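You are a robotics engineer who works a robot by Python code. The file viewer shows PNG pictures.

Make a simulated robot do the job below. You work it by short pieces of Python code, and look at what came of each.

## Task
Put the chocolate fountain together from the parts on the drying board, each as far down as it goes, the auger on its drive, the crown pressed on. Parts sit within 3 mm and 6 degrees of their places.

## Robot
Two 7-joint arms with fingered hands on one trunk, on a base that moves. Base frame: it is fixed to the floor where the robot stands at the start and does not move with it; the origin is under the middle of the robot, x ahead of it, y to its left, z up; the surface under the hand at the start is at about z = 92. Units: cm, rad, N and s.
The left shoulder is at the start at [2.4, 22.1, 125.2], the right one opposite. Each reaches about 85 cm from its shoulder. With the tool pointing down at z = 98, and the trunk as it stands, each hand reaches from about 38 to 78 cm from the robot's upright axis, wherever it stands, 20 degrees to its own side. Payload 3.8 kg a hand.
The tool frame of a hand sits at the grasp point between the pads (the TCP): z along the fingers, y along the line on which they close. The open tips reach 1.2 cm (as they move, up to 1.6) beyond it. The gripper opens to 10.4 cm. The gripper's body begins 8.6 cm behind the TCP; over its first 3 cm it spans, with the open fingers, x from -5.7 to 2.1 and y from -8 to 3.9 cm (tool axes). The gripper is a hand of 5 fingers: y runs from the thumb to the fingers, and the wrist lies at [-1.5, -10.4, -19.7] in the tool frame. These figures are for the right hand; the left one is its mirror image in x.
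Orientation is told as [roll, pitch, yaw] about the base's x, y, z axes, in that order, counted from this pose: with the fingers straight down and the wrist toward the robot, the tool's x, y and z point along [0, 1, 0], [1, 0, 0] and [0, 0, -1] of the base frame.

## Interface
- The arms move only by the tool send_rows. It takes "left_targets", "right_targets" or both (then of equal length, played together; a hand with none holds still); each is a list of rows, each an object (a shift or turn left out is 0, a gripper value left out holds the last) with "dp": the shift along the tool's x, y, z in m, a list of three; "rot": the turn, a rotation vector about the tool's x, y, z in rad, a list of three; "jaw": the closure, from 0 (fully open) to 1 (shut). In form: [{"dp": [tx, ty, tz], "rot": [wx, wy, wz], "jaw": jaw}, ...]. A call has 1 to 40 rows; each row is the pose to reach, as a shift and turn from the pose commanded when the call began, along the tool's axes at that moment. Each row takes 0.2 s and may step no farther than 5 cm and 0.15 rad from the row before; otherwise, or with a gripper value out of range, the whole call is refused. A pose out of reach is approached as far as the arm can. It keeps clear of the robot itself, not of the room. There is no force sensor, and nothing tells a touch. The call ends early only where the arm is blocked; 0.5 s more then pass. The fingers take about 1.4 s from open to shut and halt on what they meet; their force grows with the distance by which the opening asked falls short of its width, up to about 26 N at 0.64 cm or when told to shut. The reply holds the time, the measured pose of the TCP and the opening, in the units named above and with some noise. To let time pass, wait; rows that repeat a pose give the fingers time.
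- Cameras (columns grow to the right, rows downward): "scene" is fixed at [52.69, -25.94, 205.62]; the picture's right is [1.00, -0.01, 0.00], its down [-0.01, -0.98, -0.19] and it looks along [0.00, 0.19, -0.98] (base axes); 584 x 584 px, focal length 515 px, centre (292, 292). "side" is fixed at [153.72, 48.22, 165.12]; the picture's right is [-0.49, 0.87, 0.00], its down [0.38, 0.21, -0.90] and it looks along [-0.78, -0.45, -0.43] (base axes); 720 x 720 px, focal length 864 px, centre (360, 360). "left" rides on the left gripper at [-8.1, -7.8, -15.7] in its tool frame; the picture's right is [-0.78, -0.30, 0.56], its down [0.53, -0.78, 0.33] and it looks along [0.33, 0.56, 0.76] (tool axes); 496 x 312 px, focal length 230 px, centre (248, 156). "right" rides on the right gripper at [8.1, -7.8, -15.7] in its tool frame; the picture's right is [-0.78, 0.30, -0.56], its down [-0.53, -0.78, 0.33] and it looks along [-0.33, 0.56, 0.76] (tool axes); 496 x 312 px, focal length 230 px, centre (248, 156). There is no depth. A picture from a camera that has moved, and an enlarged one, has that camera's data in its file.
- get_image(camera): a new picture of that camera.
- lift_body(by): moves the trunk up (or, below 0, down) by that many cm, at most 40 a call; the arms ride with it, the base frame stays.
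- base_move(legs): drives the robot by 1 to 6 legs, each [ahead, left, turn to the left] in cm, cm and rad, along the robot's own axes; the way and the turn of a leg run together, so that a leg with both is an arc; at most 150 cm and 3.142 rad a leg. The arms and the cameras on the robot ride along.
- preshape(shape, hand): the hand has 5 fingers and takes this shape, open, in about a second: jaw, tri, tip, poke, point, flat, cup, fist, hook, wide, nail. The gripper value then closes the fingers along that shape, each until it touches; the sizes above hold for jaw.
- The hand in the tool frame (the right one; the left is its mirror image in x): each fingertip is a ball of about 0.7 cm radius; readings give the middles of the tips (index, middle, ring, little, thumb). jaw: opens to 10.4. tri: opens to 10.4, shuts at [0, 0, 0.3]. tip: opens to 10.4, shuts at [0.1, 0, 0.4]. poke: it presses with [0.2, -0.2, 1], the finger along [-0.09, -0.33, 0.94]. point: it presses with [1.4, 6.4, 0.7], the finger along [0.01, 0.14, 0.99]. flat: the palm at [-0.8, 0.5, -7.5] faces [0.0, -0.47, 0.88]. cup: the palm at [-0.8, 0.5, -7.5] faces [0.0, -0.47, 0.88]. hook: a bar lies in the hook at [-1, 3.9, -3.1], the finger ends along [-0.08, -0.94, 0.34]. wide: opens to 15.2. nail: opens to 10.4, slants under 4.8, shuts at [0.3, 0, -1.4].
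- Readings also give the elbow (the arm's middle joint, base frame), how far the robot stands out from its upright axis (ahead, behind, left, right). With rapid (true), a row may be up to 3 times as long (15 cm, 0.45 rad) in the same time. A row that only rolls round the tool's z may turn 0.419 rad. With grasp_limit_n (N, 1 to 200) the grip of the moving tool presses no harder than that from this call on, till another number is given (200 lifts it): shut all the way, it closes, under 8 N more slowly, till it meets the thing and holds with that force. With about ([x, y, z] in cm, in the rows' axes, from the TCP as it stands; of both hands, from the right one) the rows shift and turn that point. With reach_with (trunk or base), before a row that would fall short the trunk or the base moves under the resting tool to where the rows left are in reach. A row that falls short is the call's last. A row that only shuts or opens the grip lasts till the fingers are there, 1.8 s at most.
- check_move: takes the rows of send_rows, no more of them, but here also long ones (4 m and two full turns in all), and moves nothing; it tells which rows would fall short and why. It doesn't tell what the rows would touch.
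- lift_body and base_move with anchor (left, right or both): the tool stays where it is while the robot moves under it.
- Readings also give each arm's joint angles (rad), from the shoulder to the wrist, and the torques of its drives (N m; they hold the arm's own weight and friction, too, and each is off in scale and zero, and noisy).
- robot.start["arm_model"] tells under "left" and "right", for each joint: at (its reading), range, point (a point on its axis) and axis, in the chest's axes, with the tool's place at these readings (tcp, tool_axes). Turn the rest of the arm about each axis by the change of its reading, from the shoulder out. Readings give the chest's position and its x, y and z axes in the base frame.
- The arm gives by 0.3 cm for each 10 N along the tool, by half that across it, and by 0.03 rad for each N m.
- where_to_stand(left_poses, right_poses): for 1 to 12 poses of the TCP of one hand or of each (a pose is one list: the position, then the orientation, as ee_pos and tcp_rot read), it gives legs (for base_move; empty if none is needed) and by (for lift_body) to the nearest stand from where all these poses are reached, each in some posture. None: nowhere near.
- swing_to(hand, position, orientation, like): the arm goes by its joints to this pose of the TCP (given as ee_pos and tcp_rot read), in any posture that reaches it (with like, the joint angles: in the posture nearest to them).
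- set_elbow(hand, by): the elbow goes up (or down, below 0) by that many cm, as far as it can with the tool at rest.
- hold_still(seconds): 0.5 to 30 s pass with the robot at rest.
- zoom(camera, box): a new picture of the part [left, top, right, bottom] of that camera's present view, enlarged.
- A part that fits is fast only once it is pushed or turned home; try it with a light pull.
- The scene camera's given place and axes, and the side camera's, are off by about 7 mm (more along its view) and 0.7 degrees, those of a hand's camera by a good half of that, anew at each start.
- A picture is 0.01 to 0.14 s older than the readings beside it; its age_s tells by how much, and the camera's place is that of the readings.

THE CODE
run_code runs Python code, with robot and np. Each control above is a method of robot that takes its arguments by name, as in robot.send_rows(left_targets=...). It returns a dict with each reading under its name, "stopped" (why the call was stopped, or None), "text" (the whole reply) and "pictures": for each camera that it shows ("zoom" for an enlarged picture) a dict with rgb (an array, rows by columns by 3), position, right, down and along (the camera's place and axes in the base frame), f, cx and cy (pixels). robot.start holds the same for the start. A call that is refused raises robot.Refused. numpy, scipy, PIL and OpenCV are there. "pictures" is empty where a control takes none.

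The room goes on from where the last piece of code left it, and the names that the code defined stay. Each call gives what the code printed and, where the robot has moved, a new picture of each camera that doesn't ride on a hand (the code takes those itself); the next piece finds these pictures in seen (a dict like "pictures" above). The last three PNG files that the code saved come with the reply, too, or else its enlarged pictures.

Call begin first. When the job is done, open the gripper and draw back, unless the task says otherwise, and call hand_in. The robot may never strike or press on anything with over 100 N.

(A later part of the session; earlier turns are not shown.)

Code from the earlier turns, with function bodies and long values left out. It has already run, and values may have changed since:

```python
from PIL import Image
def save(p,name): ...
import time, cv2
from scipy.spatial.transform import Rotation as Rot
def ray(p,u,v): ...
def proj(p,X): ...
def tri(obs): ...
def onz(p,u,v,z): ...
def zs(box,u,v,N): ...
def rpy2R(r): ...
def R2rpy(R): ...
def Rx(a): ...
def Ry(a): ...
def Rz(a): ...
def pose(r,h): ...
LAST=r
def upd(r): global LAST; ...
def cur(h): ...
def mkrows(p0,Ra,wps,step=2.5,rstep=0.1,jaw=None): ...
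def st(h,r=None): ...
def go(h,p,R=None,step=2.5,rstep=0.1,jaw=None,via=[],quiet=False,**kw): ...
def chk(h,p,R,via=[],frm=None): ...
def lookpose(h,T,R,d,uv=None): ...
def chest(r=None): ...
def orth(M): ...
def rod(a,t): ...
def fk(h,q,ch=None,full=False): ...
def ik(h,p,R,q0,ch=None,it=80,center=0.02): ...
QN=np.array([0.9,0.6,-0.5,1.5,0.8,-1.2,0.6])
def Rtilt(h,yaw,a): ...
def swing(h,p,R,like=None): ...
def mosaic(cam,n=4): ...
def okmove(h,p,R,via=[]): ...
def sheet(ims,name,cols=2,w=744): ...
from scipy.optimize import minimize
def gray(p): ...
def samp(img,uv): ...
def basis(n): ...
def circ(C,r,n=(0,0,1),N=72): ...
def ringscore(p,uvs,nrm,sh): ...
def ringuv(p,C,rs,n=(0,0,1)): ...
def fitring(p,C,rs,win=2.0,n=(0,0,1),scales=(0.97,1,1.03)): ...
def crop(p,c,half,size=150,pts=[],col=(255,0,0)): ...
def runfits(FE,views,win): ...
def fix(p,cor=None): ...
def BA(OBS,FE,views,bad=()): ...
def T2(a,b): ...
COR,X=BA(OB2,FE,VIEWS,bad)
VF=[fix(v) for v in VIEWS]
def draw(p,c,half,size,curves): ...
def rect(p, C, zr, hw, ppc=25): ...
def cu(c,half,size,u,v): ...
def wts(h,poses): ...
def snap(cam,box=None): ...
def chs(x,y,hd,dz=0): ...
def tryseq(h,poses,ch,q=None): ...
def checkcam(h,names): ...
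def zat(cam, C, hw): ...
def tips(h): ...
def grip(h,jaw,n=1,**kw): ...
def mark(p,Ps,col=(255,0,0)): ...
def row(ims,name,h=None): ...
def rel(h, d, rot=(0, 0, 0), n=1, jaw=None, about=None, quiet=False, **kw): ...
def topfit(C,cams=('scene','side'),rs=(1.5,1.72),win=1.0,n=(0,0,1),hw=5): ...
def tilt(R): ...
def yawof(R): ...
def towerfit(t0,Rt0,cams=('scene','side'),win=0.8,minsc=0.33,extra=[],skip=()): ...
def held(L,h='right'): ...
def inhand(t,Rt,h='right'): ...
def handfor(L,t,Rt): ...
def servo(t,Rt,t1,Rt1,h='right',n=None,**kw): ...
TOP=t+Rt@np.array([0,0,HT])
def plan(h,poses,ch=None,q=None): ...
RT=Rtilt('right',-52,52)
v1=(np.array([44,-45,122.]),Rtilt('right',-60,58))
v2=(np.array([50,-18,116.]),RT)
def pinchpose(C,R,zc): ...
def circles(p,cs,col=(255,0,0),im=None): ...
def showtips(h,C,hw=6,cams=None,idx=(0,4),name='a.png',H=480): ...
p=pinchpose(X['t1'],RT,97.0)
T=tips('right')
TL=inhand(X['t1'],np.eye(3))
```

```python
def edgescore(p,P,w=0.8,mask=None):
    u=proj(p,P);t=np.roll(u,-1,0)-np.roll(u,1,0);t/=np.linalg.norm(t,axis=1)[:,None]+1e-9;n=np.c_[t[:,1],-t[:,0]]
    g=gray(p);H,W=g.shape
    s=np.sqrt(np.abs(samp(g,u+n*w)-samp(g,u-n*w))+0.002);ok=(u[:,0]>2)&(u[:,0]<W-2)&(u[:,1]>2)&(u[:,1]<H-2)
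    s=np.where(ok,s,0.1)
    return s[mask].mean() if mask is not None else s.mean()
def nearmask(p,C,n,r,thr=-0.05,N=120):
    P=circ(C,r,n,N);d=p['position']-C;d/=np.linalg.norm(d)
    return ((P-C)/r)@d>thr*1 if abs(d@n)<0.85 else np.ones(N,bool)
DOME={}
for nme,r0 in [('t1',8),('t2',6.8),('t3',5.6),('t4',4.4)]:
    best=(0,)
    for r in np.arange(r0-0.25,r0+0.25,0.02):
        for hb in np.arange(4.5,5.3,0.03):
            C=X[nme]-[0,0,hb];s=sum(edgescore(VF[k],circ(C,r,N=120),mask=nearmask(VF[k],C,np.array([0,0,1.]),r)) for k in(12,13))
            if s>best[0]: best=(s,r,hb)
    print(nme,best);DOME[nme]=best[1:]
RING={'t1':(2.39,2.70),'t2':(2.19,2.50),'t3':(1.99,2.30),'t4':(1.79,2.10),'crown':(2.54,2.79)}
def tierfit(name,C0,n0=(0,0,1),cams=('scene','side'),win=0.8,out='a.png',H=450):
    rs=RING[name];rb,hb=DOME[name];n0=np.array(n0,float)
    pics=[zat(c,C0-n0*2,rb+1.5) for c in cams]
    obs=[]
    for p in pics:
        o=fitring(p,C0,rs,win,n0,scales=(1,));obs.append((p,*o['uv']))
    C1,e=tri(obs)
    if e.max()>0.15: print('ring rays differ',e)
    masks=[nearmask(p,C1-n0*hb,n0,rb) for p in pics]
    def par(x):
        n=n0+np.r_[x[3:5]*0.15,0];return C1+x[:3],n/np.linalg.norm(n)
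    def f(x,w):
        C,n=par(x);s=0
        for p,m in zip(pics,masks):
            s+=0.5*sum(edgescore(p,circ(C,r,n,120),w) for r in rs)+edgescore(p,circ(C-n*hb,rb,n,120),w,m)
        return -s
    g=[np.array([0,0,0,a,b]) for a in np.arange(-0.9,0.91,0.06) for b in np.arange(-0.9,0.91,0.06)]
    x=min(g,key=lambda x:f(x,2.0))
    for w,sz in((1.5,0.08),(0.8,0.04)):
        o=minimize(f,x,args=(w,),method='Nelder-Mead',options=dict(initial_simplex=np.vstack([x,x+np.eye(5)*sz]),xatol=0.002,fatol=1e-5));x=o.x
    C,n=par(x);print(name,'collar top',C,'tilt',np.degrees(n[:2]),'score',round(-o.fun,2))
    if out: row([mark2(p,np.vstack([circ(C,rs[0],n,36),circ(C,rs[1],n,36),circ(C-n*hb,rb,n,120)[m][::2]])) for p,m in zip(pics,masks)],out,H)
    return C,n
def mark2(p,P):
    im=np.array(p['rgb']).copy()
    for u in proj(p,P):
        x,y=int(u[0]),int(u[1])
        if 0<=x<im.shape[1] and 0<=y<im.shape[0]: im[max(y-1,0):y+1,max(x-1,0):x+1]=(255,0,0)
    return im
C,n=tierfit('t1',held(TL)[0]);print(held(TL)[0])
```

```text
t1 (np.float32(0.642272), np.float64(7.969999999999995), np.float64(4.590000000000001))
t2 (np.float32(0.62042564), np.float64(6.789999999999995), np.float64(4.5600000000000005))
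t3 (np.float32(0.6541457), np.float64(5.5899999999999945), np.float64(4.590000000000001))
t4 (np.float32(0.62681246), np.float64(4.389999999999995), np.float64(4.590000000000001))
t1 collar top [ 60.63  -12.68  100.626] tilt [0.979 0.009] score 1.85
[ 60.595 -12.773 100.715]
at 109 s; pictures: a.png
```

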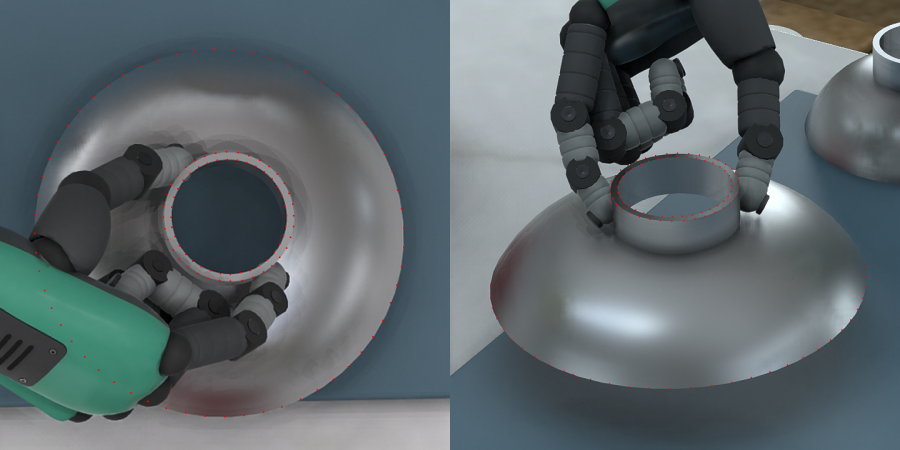

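```python
def Rn(n):
    n=np.array(n,float);a=np.cross([0,0,1.],n);s=np.linalg.norm(a)
    return np.eye(3) if s<1e-9 else Rot.from_rotvec(a/s*np.arcsin(s)).as_matrix()
AX=TOP[:2].copy()
def carry(C,n,yawchg,wps):
    L=inhand(C,Rn(n));P=[handfor(L,np.array(w),Rz(y)) for w,y in zip(wps,yawchg)]
    if not okmove('right',*P[-1],via=P[:-1]): return None
    for w in P: go('right',*w,step=2.0,rstep=0.06)
    upd(robot.hold_still(seconds=0.8));return L
TL=carry(C,n,[5,10],[np.r_[C[:2],137.5],np.r_[AX,137.5]])
t_,R_=held(TL);print(t_,LAST['right_fingertips'])
C,n=tierfit('t1',t_,R_[:,2])
```

```text
right pos [60.43, -13.09, 136.8] rpy [0.918, -0.012, -0.817] gap 4.28 q [1.71, 0.595, -0.981, 1.496, 0.796, -1.45, 1.852] elb [23.26, -36.22, 127.92] stopped None
  err [ 0.004 -0.091 -0.17 ] 0.0058
right pos [60.16, -37.7, 136.71] rpy [0.925, -0.008, -0.726] gap 4.28 q [1.597, 0.974, -0.757, 1.272, 1.169, -1.239, 1.216] elb [16.33, -45.05, 126.02] stopped None
  err [ 0.229 -0.016 -0.26 ] 0.0059
[ 60.347 -37.347 137.221] [[-0.12, 2.92, 0.49], [-0.97, -0.33, -5.76], [-2.43, -0.4, -6.54], [-3.71, -0.58, -7.02], [-0.05, -3.23, 0.24]]
t1 collar top [ 60.401 -37.314 137.414] tilt [-0.322  0.539] score 1.74
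at 117 s; pictures: scene, side, a.png
```

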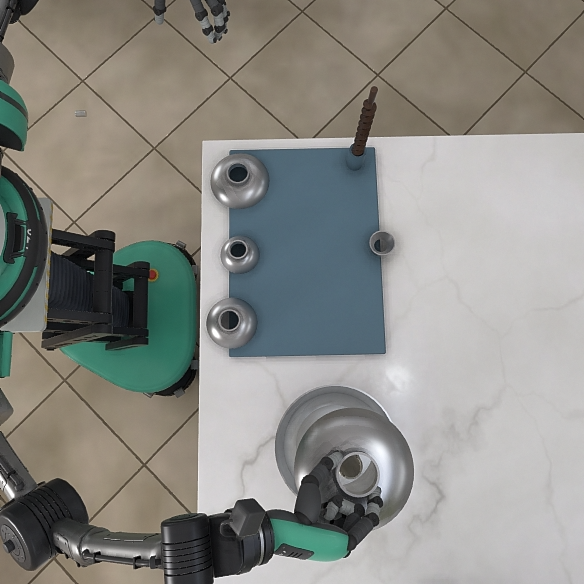

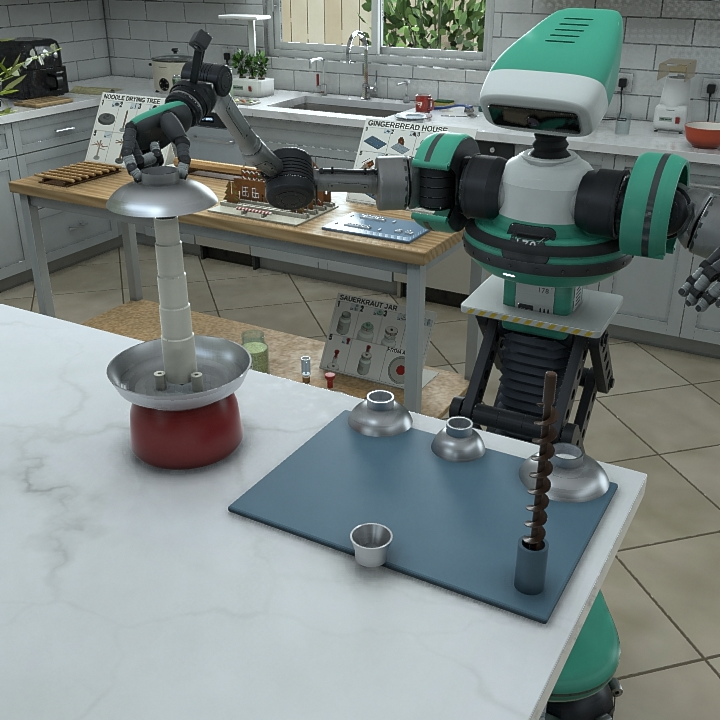

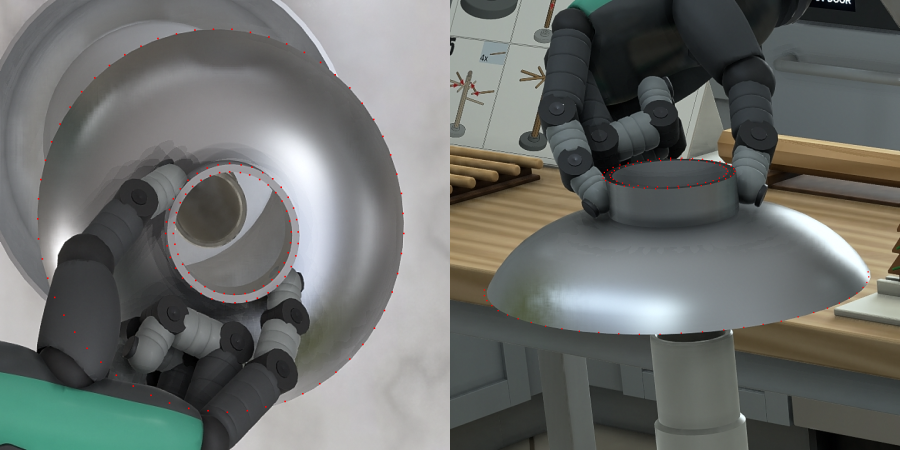

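```python
def axis_at(z): 
    s=(z-103)/27.5;return np.array([60.07,-37.37])*(1-s)+AX*s
def descend(name,C,n,zs,gain=0.75,fit=None,tol=0.45):
    fit=fit or tierfit
    for z in zs:
        L=inhand(C,Rn(n));d=np.r_[gain*(axis_at(z)-C[:2]),z-C[2]];rv=-gain*np.degrees(np.cross([0,0,1.],n))
        if np.linalg.norm(rv)<0.4: rv=rv*0
        # centre first, then go down
        p,R=cur('right');rows=[];N=max(2,int(abs(d[2])/0.5)+1);o=(Rot.from_rotvec(np.radians(rv)).as_matrix()-np.eye(3))@(p-C)
        for i in range(N+1):
            dd=np.r_[d[:2],d[2]*i/N]+o;rows.append({'dp':(R.T@dd/100).tolist(),'rot':(R.T@np.radians(rv)).tolist()})
        r=upd(robot.send_rows(right_targets=rows));stp=r['stopped'];upd(robot.hold_still(seconds=0.5))
        t_,R_=held(L);print(z,'pred',t_,'tq',LAST['right_joint torques'],stp)
        C,n=fit(name,t_,R_[:,2]);print('    off axis',C[:2]-axis_at(C[2]))
        if stp or np.linalg.norm(C[:2]-axis_at(C[2]))>tol or C[2]>z+0.4 or np.degrees(np.linalg.norm(n[:2]))>3: print('HALT');break
    return C,n
C,n=descend('t1',C,n,[133,128.7,124])
```

```text
133 pred [ 59.969 -37.171 133.179] tq [14.63, 1.34, 6.43, 2.54, -0.15, 1.26, 0.16] None
t1 collar top [ 59.927 -37.346 133.071] tilt [-0.291  0.071] score 1.64
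    off axis [-0.183 -0.   ]
128.7 pred [ 59.997 -37.436 128.661] tq [13.66, 2.92, 7.28, 2.52, -0.14, 1.28, 0.13] None
t1 collar top [ 60.116 -37.276 128.689] tilt [-0.184  0.154] score 1.43
    off axis [0.012 0.074]
124 pred [ 60.126 -37.276 124.039] tq [12.9, 3.52, 7.6, 2.4, -0.12, 1.28, 0.07] None
t1 collar top [ 60.081 -37.351 123.914] tilt [-0.2    0.083] score 1.27
    off axis [-0.017  0.002]
at 126 s; pictures: scene, side, a.png
```

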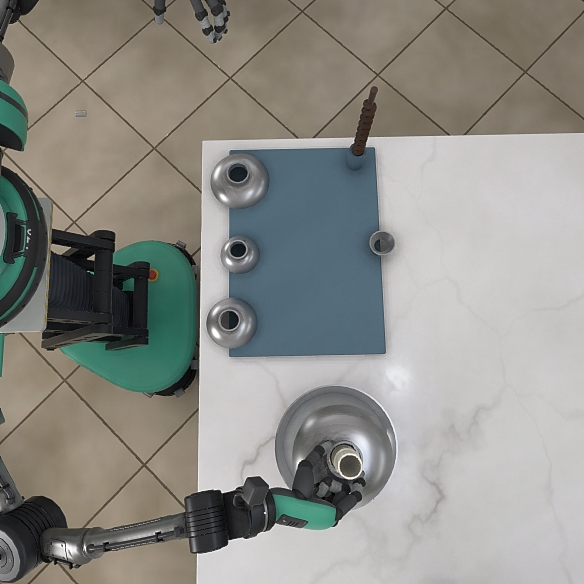

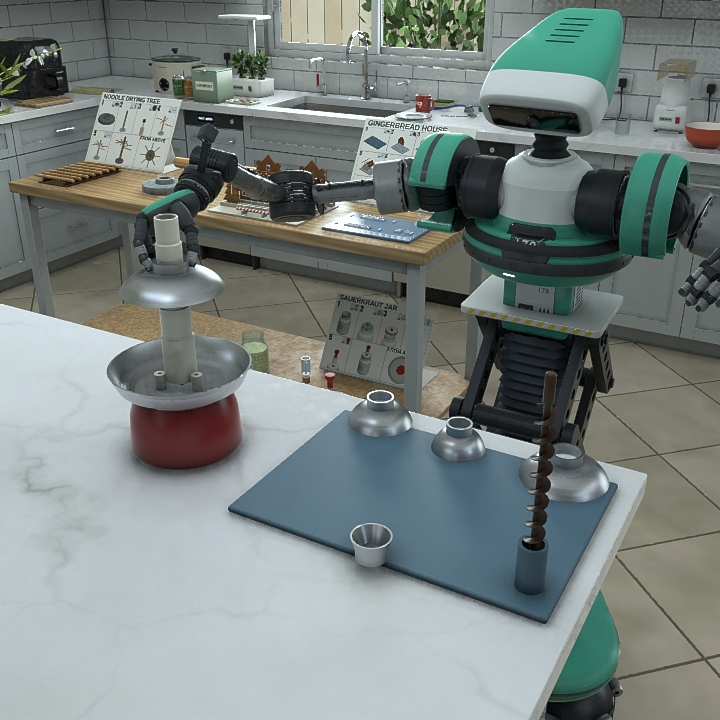

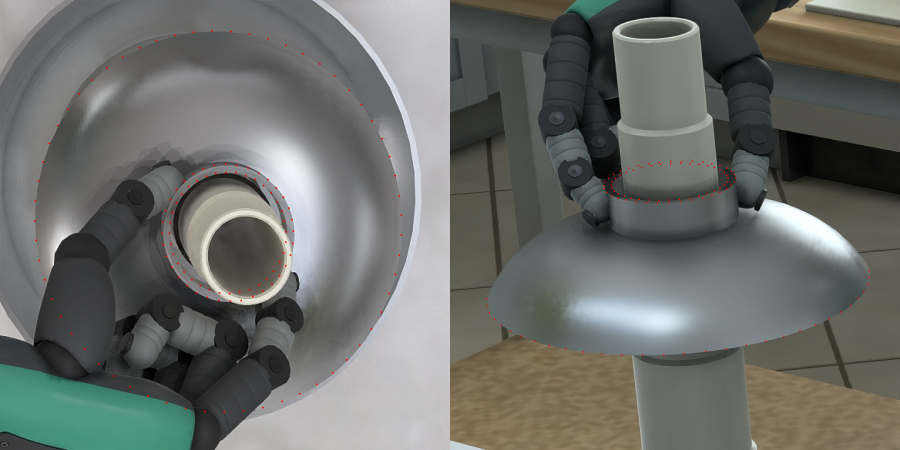

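```python
C,n=descend('t1',C,n,[119,117,114.2,113.4])
```

```text
119 pred [ 59.942 -37.482 119.064] tq [12.99, 4.56, 8.24, 1.87, -0.22, 1.27, 0.11] None
t1 collar top [ 59.996 -37.428 119.18 ] tilt [-0.134  0.214] score 1.22
    off axis [-0.096 -0.071]
117 pred [ 60.305 -37.387 116.98 ] tq [13.12, 5.04, 8.33, 1.86, -0.07, 1.24, 0.17] None
t1 collar top [ 60.11  -37.383 116.899] tilt [-0.026  0.274] score 1.38
    off axis [ 0.021 -0.025]
114.2 pred [ 59.991 -37.274 114.05 ] tq [12.96, 5.92, 8.29, 2.17, -0.11, 1.24, 0.11] None
t1 collar top [ 60.08  -37.34  114.081] tilt [0.12  0.357] score 1.31
    off axis [-0.004  0.021]
113.4 pred [ 60.059 -37.399 113.631] tq [12.2, 6.12, 7.75, 1.85, -0.17, 1.17, 0.14] None
t1 collar top [ 60.083 -37.347 113.501] tilt [-0.098  0.248] score 1.37
    off axis [-0.001  0.014]
at 135 s; pictures: scene, side, a.png
```

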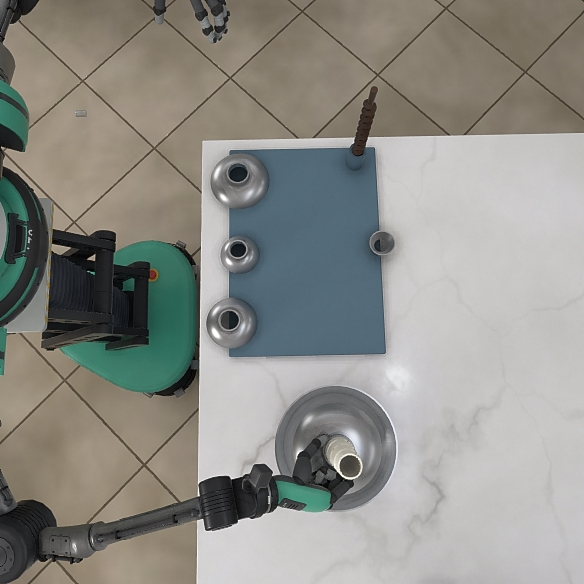

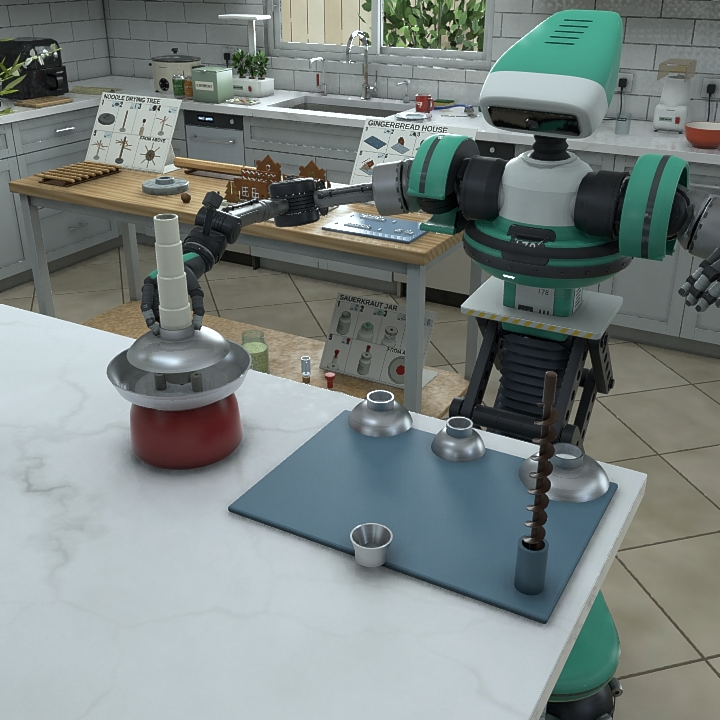

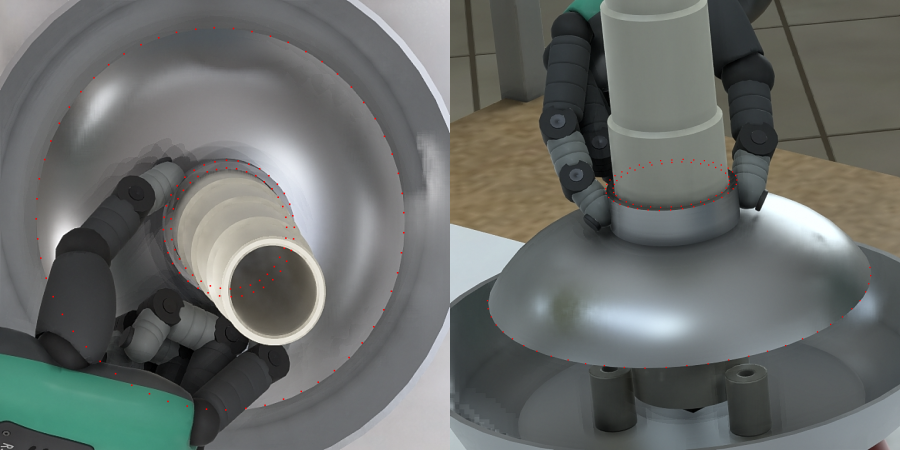

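```python
def seat(name,C,n,step=0.4,maxn=5,fit=None):
    fit=fit or tierfit
    for i in range(maxn):
        z0=C[2];rel('right',[0,0,-step],n=2,quiet=True);upd(robot.hold_still(seconds=0.5));print(LAST['right_ee_pos'],LAST['right_joint torques'])
        C,n=fit(name,C-[0,0,step/2],n)
        if z0-C[2]<0.08: break
    return C,n
C,n=seat('t1',C,n)
```

```text
[59.84, -37.7, 112.89] [9.78, 5.86, 5.91, 1.92, -0.04, 0.44, -0.06]
t1 collar top [ 60.096 -37.353 113.49 ] tilt [0.024 0.146] score 1.35
at 136 s; pictures: scene, side, a.png
```

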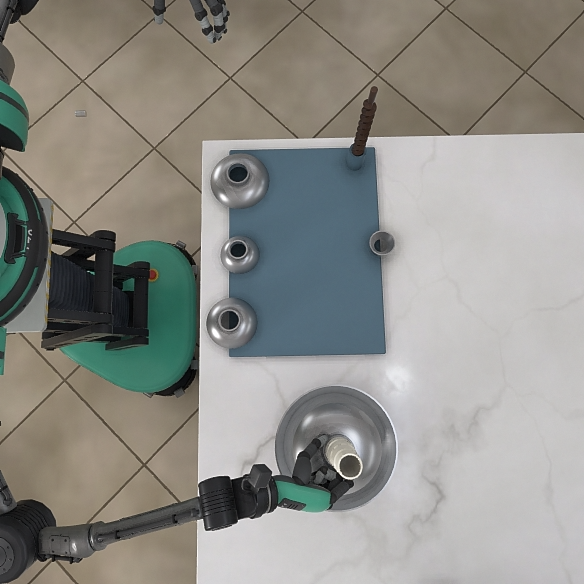

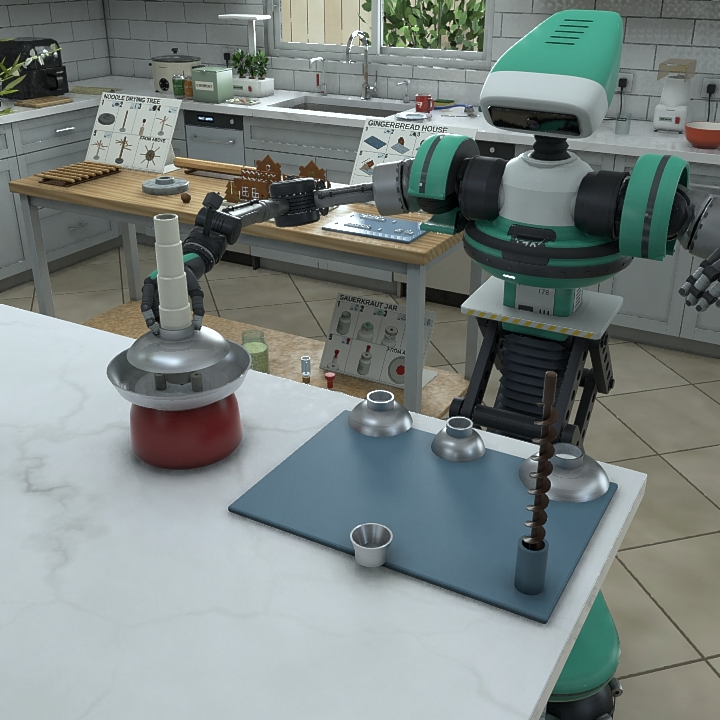

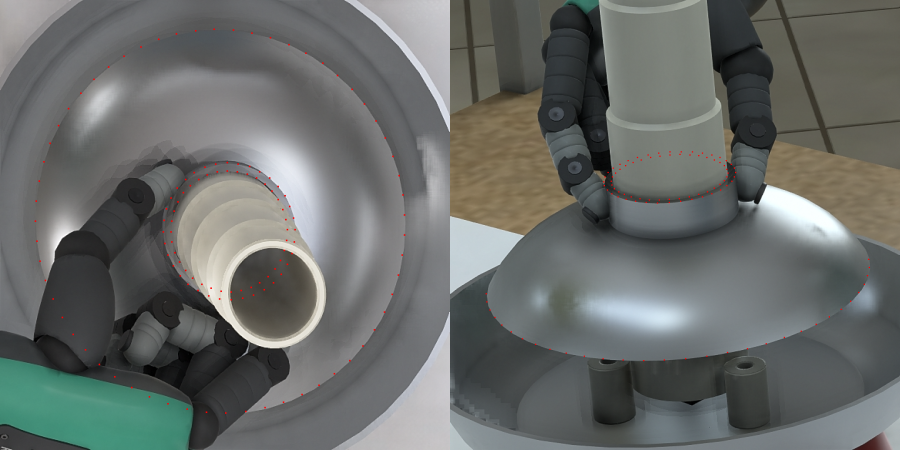

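```python
def release(up=0.4,back=9,rise=3,j1=0.42,j2=0.2):
    rel('right',[0,0,up],n=1,quiet=True);grip('right',j1,2);grip('right',j2,1)
    p,R=cur('right');ap=R[:,2].copy();ap[2]=0;ap/=np.linalg.norm(ap)
    rel('right',-1.5*ap+[0,0,1],n=2,quiet=True);rel('right',-(back-1.5)*ap+[0,0,rise-1],n=5)
release()
C,n=tierfit('t1',C,n);SEAT={'t1':C}
for stand in [(-8,15,0,0),(-8,25,0,0),(-5,10,20,0),(-5,0,25,0)]:
  for yaw in (-30,-10,10):
    print(stand,yaw);R=Rtilt('right',yaw,52)
    plan('right',[(X['t2']+[0,0,-.5],R),(X['t2']+[0,0,20],R)],ch=chs(*stand),q=QN)
```

```text
gap 6.13 tips [[0.04, 3.7, 0.42], [-0.92, -0.44, -4.69], [-2.53, -0.61, -5.74], [-3.56, -0.83, -6.22], [-0.11, -3.76, 0.26]] None
gap 8.3 tips [[-0.02, 4.82, 0.34], [-0.92, -0.44, -4.69], [-2.5, -0.72, -5.55], [-3.59, -0.8, -6.24], [-0.04, -4.94, 0.31]] None
right pos [53.87, -44.34, 115.93] rpy [0.934, -0.003, -0.727] gap 8.31 q [0.937, 1.525, -0.791, 1.655, 1.487, -0.59, 1.218] elb [2.14, -51.31, 123.5] stopped None
t1 collar top [ 60.111 -37.339 113.511] tilt [0.26  0.502] score 1.36
(-8, 15, 0, 0) -30
   [40.9 20.2 97.1] e 0.0 mg 0.51 q [ 0.27  0.23 -0.75  2.   -0.22 -1.09  1.74] elbow [  3. -12.  97.] wrist [ 24.  11. 108.] [ 28.  13. 105.]
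   [ 40.9  20.2 117.6] e 0.0 mg 0.36 q [ 0.82  0.22 -0.75  2.15  0.15 -1.64  1.79] elbow [ 16. -12. 106.] wrist [ 24.  11. 129.] [ 28.  13. 126.]
(-8, 15, 0, 0) -10
   [40.9 20.2 97.1] e 0.0 mg 0.56 q [ 0.35  0.37 -0.68  1.95  0.31 -0.88  1.34] elbow [  5. -16.  99.] wrist [ 28.   6. 108.] [ 32.   9. 105.]
   [ 40.9  20.2 117.6] e 0.0 mg 0.41 q [ 0.88  0.42 -0.7   2.1   0.61 -1.33  1.57] elbow [ 16. -17. 108.] wrist [ 28.   6. 129.] [ 32.   9. 126.]
(-8, 15, 0, 0) 10
   [40.9 20.2 97.1] e 0.0 mg 0.73 q [ 0.48  0.42 -0.65  1.78  0.93 -0.84  0.78] elbow [  8. -18. 101.] wrist [ 33.   2. 108.] [ 36.   6. 105.]
   [ 40.9  20.2 117.6] e 0.0 mg 0.59 q [ 0.94  0.49 -0.67  1.92  1.08 -1.15  1.15] elbow [ 17. -19. 110.] wrist [ 33.   2. 129.] [ 36.   6. 126.]
(-8, 25, 0, 0) -30
   [40.9 20.2 97.1] e 0.0 mg 0.37 q [ 0.11  0.42 -0.5   2.15  0.01 -0.98  1.58] elbow [-1. -8. 98.] wrist [ 24.  11. 108.] [ 28.  13. 105.]
   [ 40.9  20.2 117.6] e 0.0 mg 0.21 q [ 0.7   0.5  -0.52  2.31  0.39 -1.55  1.71] elbow [ 12. -10. 106.] wrist [ 24.  11. 129.] [ 28.  13. 126.]
(-8, 25, 0, 0) -10
   [40.9 20.2 97.1] e 0.0 mg 0.48 q [ 0.21  0.57 -0.45  2.04  0.61 -0.82  1.14] elbow [  1. -12. 101.] wrist [ 28.   6. 108.] [ 32.   9. 105.]
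   [ 40.9  20.2 117.6] e 0.0 mg 0.32 q [ 0.74  0.68 -0.46  2.19  0.86 -1.25  1.43] elbow [ 11. -15. 109.] wrist [ 28.   6. 129.] [ 32.   9. 126.]
(-8, 25, 0, 0) 10
   [40.9 20.2 97.1] e 0.0 mg 0.69 q [ 0.36  0.59 -0.44  1.82  1.2  -0.88  0.54] elbow [  5. -12. 102.] wrist [ 33.   2. 108.] [ 36.   6. 105.]
   [ 40.9  20.2 117.6] e 0.0 mg 0.54 q [ 0.82  0.71 -0.48  1.97  1.32 -1.15  0.96] elbow [ 12. -15. 110.] wrist [ 33.   2. 129.] [ 36.   6. 126.]
(-5, 10, 20, 0) -30
   [40.9 20.2 97.1] e 0.0 mg 0.30 q [ 0.    0.26 -0.59  2.22 -0.49 -1.21  1.86] elbow [  8. -15.  96.] wrist [ 24.  11. 108.] [ 28.  13. 105.]
   [ 40.9  20.2 117.6] e 0.0 mg 0.13 q [ 0.5   0.02 -0.52  2.38 -0.33 -1.84  1.53] elbow [ 19.  -4. 100.] wrist [ 24.  11. 129.] [ 28.  13. 126.]
(-5, 10, 20, 0) -10
   [40.9 20.2 97.1] e 0.0 mg 0.28 q [ 0.02  0.46 -0.46  2.23  0.01 -0.98  1.58] elbow [ 11. -21.  98.] wrist [ 28.   6. 108.] [ 32.   9. 105.]
   [ 40.9  20.2 117.6] e 0.0 mg 0.11 q [ 0.66  0.56 -0.49  2.4   0.42 -1.57  1.74] elbow [ 25. -18. 106.] wrist [ 28.   6. 129.] [ 32.   9. 126.]
(-5, 10, 20, 0) 10
   [40.9 20.2 97.1] e 0.0 mg 0.39 q [ 0.12  0.62 -0.4   2.12  0.62 -0.8   1.14] elbow [ 14. -24. 101.] wrist [ 33.   2. 108.] [ 36.   6. 105.]
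   [ 40.9  20.2 117.6] e 0.0 mg 0.23 q [ 0.67  0.76 -0.41  2.28  0.9  -1.24  1.45] elbow [ 26. -23. 109.] wrist [ 33.   2. 129.] [ 36.   6. 126.]
(-5, 0, 25, 0) -30
   [40.9 20.2 97.1] e 0.0 mg 0.52 q [ 0.19  0.12 -0.72  1.99 -0.62 -1.32  1.99] elbow [ 13. -18.  96.] wrist [ 24.  11. 108.] [ 28.  13. 105.]
   [ 40.9  20.2 117.6] e 0.0 mg 0.17 q [ 0.63 -0.06 -0.65  2.14 -0.45 -1.84  1.68] elbow [ 21.  -8. 102.] wrist [ 24.  11. 129.] [ 28.  13. 126.]
(-5, 0, 25, 0) -10
   [40.9 20.2 97.1] e 0.0 mg 0.45 q [ 0.19  0.3  -0.62  2.07 -0.19 -1.07  1.71] elbow [ 15. -23.  97.] wrist [ 28.   6. 108.] [ 32.   9. 105.]
   [ 40.9  20.2 117.6] e 0.0 mg 0.29 q [ 0.74  0.29 -0.61  2.22  0.15 -1.66  1.72] elbow [ 27. -17. 105.] wrist [ 28.   6. 129.] [ 32.   9. 126.]
(-5, 0, 25, 0) 10
   [40.9 20.2 97.1] e 0.0 mg 0.50 q [ 0.27  0.45 -0.54  2.01  0.36 -0.87  1.32] elbow [ 19. -26.  99.] wrist [ 33.   2. 108.] [ 36.   6. 105.]
   [ 40.9  20.2 117.6] e 0.0 mg 0.35 q [ 0.8   0.54 -0.57  2.16  0.65 -1.34  1.55] elbow [ 30. -23. 108.] wrist [ 33.   2. 129.] [ 36.   6. 126.]
at 141 s; pictures: scene, side, a.png
```

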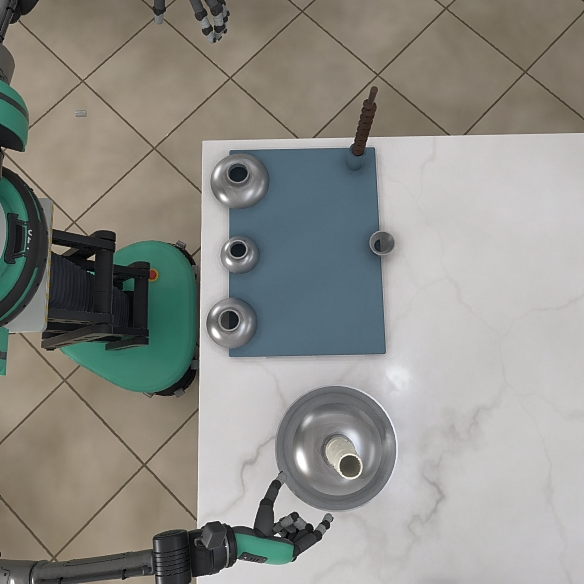

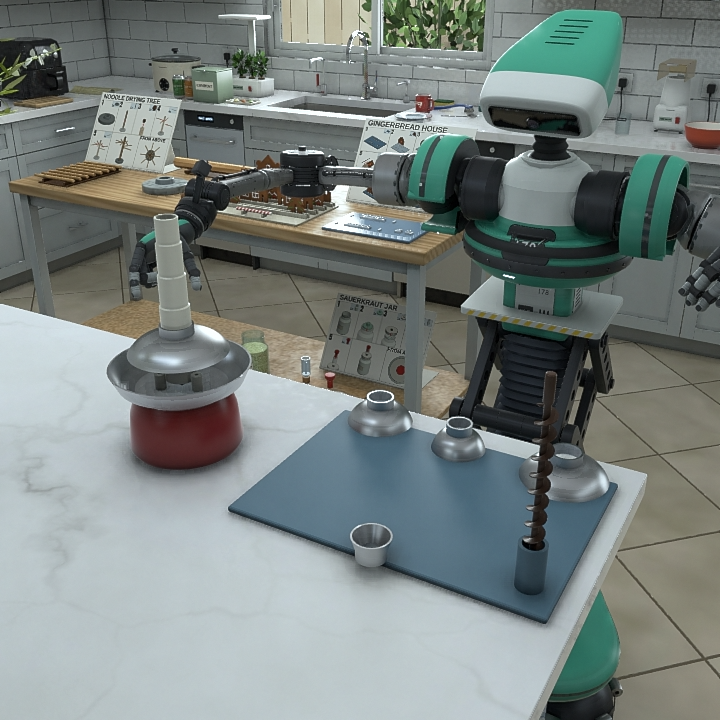

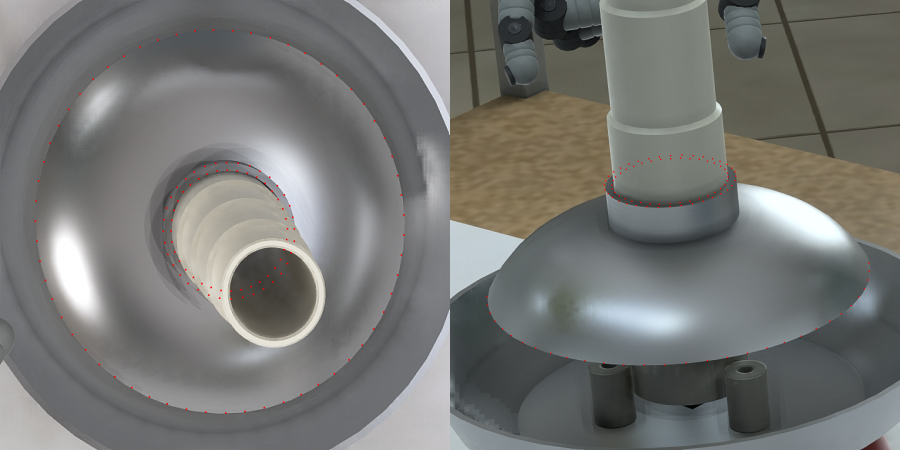

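```python
print('chair legs',onz(VF[2],118*1984/744,160*1984/744,0),onz(VF[2],40*1984/744,182*1984/744,0))
RT2=Rtilt('right',-25,52)
go('right',[44,-40,119],Rtilt('right',-35,52))
def baseto(x,y,hd=0):
    x0,y0,h0=LAST['robot x, y, heading'];d=Rz(-np.degrees(h0))@np.array([x-x0,y-y0,0]);legs=[[float(d[0]),float(d[1]),0]]
    if abs(np.radians(hd)-h0)>0.03: legs.append([0,0,float(np.radians(hd)-h0)])
    r=upd(robot.base_move(legs=legs));print('base',r['robot x, y, heading'],r['stopped'])
baseto(-8,22)
def approach(name,R,via=[],gapjaw=0.25):
    p=pinchpose(X[name],R,96.95)
    assert okmove('right',p,R,via=via+[(p+[0,0,8],R)])
    go('right',p+[0,0,8],R,via=via,jaw=gapjaw);go('right',p+[0,0,2],R,step=1.5,quiet=True);go('right',p+[0,0,0.3],R,step=0.6)
    grip('right',1-(2*RING[name][1]+1.1)/10.4,2)
    T=tips('right');print(T[[0,4]].mean(0)-X[name]);showtips('right',X[name],H=440)
approach('t2',RT2,via=[(np.array([41,5,112.]),RT2)])
```

```text
chair legs [ 81.429 195.233   0.   ] [ 43.585 221.875   0.   ]
right pos [44.07, -40.16, 119.06] rpy [0.906, -0.002, -0.609] gap 8.31 q [0.979, 1.916, -0.88, 2.007, 1.831, -0.494, 1.08] elb [-6.67, -50.51, 130.06] stopped None
  err [ 0.07 -0.16  0.06] 0.0032
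base [-8.24, 22.51, 0.016] None
right pos [41.02, 20.01, 105.16] rpy [0.907, 0.002, -0.437] gap 8.18 q [0.805, 0.855, -0.991, 2.251, 0.309, -1.1, 2.07] elb [10.27, -19.68, 109.69] stopped None
  err [ 0.217  0.06  -0.005] 0.0022
right pos [40.79, 19.93, 97.56] rpy [0.906, 0.004, -0.438] gap 8.18 q [0.661, 0.845, -1.056, 2.162, 0.101, -0.953, 2.138] elb [8.15, -19.14, 107.05] stopped None
  err [-0.013 -0.02   0.095] 0.0046
gap 5.94 tips [[-0.03, 3.84, 0.42], [-0.92, -0.44, -4.69], [-2.5, -0.72, -5.55], [-3.61, -0.82, -6.1], [0.07, -3.91, 0.28]] None
[-0.03   0.015 -0.266]
at 154 s; pictures: scene, side, a.png
```

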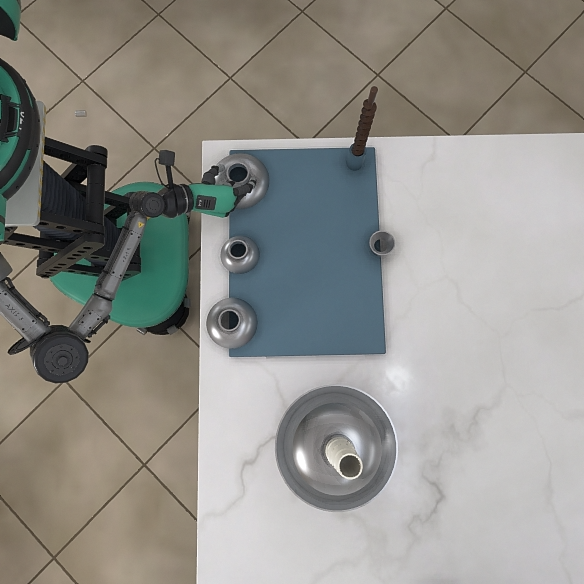

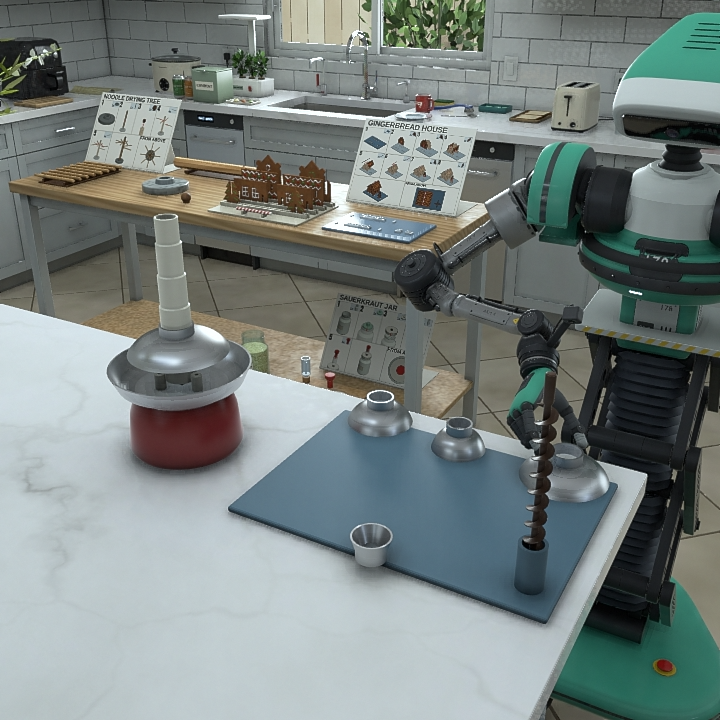

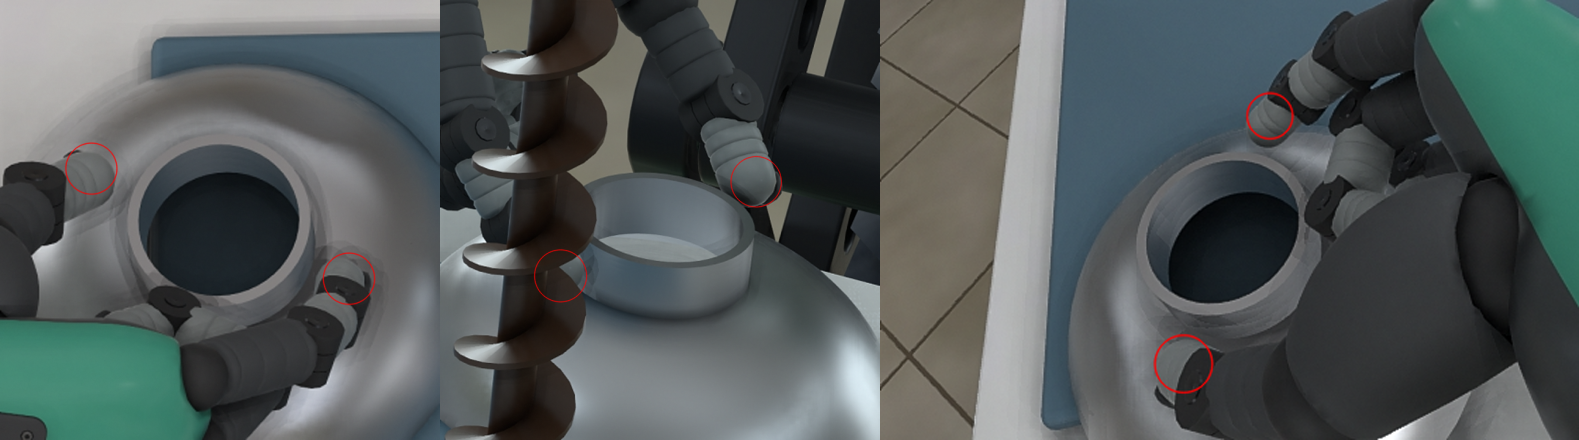

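```python
def take(name,adj,lift=4):
    rel('right',adj,n=2);T=tips('right');print(T[[0,4]].mean(0)-X[name])
    grip('right',1-(2*RING[name][1]+0.45)/10.4,2);grip('right',1.0,3,grasp_limit_n=20)
    L=inhand(X[name],np.eye(3));rel('right',[0,0,lift],n=int(lift/0.7)+1);upd(robot.hold_still(seconds=1));print(LAST['right_fingertips'],LAST['right_finger_gap'])
    return tierfit(name,held(L)[0])
C,n=take('t2',[0.1,0.05,-0.45])
```

```text
right pos [40.78, 20.0, 97.05] rpy [0.903, 0.004, -0.435] gap 5.94 q [0.653, 0.841, -1.058, 2.15, 0.091, -0.944, 2.14] elb [8.3, -19.05, 107.22] stopped None
[-0.051  0.075 -0.747]
gap 5.37 tips [[-0.04, 3.39, 0.42], [-0.92, -0.44, -4.69], [-2.5, -0.72, -5.55], [-3.59, -0.81, -6.22], [-0.05, -3.5, 0.36]] None
gap 4.02 tips [[0.08, 2.86, 0.38], [-0.91, -0.32, -5.61], [-2.44, -0.73, -6.32], [-3.57, -0.75, -6.85], [0.07, -2.82, 0.35]] None
right pos [40.76, 19.9, 101.03] rpy [0.904, 0.004, -0.436] gap 4.02 q [0.728, 0.857, -1.03, 2.213, 0.201, -1.021, 2.105] elb [9.33, -19.93, 108.73] stopped None
[[0.08, 2.86, 0.38], [-0.9, -0.18, -5.91], [-2.46, -0.31, -6.56], [-3.71, -0.63, -7.14], [0.07, -2.82, 0.35]] 4.02
t2 collar top [ 41.019  20.35  101.656] tilt [-0.115  0.751] score 1.51
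at 160 s; pictures: scene, side, a.png
```

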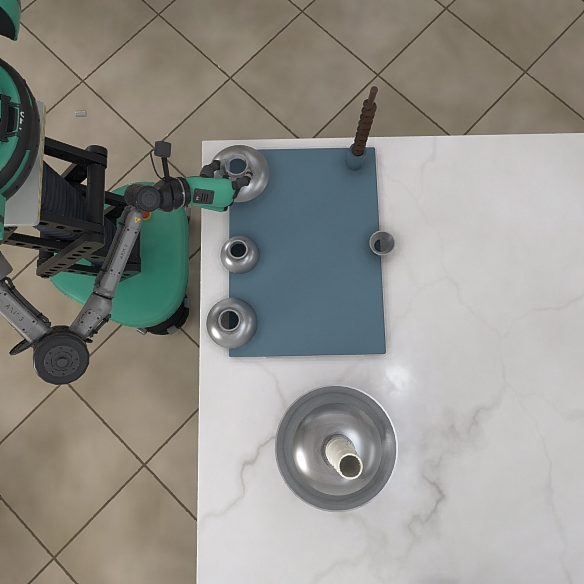

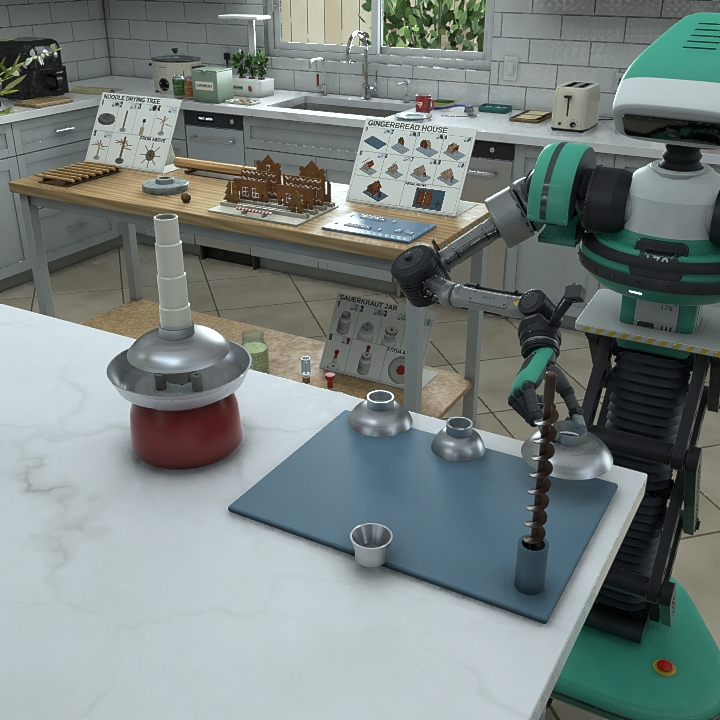

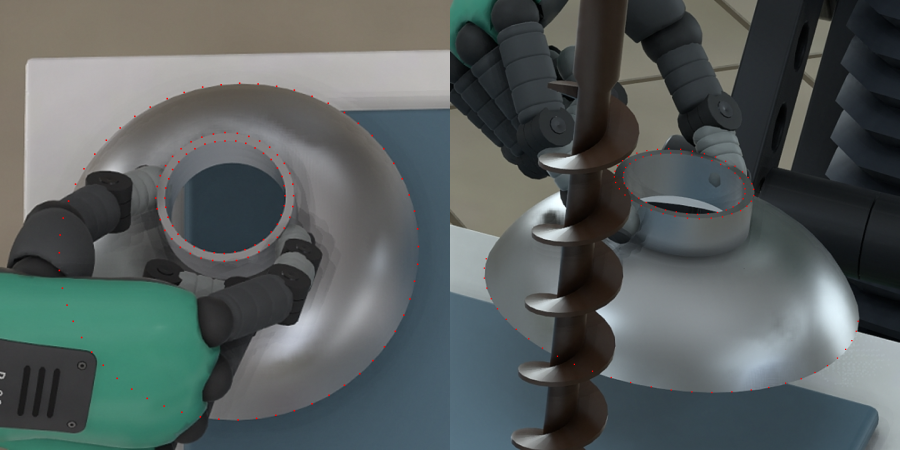

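```python
TL=carry(C,n,[0,-10],[np.r_[C[:2],110],np.array([50,8,137.5])])
baseto(-5,0)
t_,R_=held(TL);print(t_)
TL=carry(t_,R_[:,2],[-6],[np.r_[AX,137.3]])
t_,R_=held(TL);print(t_,LAST['right_fingertips'])
C,n=tierfit('t2',t_,R_[:,2])
```

```text
right pos [40.89, 19.92, 109.49] rpy [0.914, 0.008, -0.436] gap 4.01 q [0.883, 0.85, -0.935, 2.286, 0.429, -1.18, 2.04] elb [11.63, -19.72, 111.03] stopped None
  err [0.111 0.052 0.122] 0.0035
right pos [49.56, 7.22, 136.64] rpy [0.918, 0.017, -0.613] gap 3.97 q [1.511, 0.761, -0.674, 1.77, 0.974, -1.524, 1.676] elb [17.75, -18.08, 124.07] stopped None
  err [-0.12  -0.347 -0.228] 0.0069
base [-5.36, -0.34, 0.009] None
[ 53.065 -15.152 137.233]
right pos [59.98, -38.07, 136.59] rpy [0.916, 0.015, -0.721] gap 3.95 q [1.539, 0.892, -0.578, 1.241, 1.077, -1.342, 1.164] elb [18.01, -43.8, 124.34] stopped None
  err [ 0.24  -0.328 -0.078] 0.0041
[ 60.367 -37.637 137.242] [[-0.05, 2.75, 0.43], [-0.9, -0.18, -5.91], [-2.46, -0.31, -6.56], [-3.71, -0.63, -7.14], [0.01, -2.93, 0.3]]
t2 collar top [ 60.434 -37.526 137.239] tilt [0.035 0.178] score 1.55
at 172 s; pictures: scene, side, a.png
```

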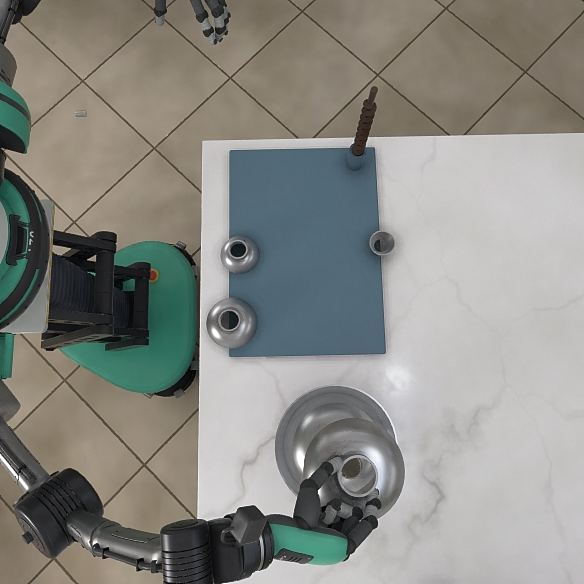

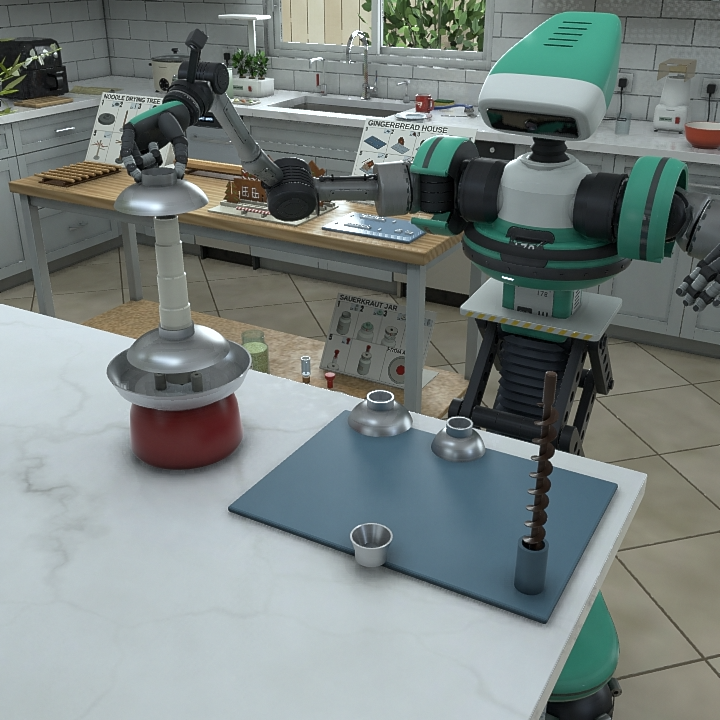

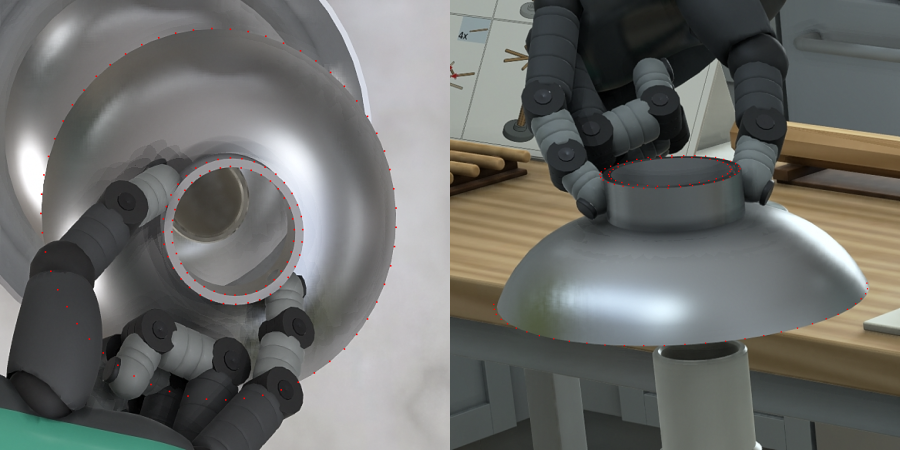

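```python
C,n=descend('t2',C,n,[133.2,129,124.2,122,119.2,118.6])
if C[2]<119.1: C,n=seat('t2',C,n)
```

```text
133.2 pred [ 60.082 -37.388 133.141] tq [14.31, 2.1, 4.96, 3.19, -0.04, 1.21, 0.07] None
t2 collar top [ 60.201 -37.434 133.234] tilt [ 0.522 -0.798] score 1.48
    off axis [ 0.091 -0.088]
129 pred [ 60.025 -37.501 129.1  ] tq [14.24, 3.04, 6.18, 3.01, -0.1, 1.2, 0.1] None
t2 collar top [ 60.111 -37.418 129.003] tilt [0.229 0.121] score 1.36
    off axis [ 0.006 -0.069]
124.2 pred [ 59.99  -37.339 124.184] tq [13.88, 4.58, 6.73, 3.17, -0.1, 1.19, 0.07] None
t2 collar top [ 59.99  -37.354 124.203] tilt [-0.222  1.35 ] score 1.21
    off axis [-0.108 -0.001]
122 pred [ 60.232 -37.518 122.053] tq [13.74, 5.13, 6.9, 2.4, -0.14, 1.28, 0.12] None
t2 collar top [ 60.143 -37.381 122.042] tilt [ 0.263 -0.585] score 1.18
    off axis [ 0.048 -0.026]
119.2 pred [ 60.204 -37.124 119.195] tq [13.47, 6.06, 7.32, 2.97, -0.1, 1.29, 0.09] None
t2 collar top [ 60.147 -37.324 119.194] tilt [ 0.295 -0.144] score 1.13
    off axis [0.056 0.033]
118.6 pred [ 59.917 -37.344 118.474] tq [12.84, 6.87, 7.29, 2.65, -0.13, 1.1, 0.04] None
t2 collar top [ 60.009 -37.359 118.529] tilt [-0.674  0.275] score 1.2
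    off axis [-0.081 -0.001]
[59.37, -37.93, 117.88] [10.91, 5.48, 5.03, 2.28, 0.03, 0.23, 0.0]
t2 collar top [ 60.027 -37.362 118.51 ] tilt [-0.889  0.09 ] score 1.21
at 188 s; pictures: scene, side, a.png
```

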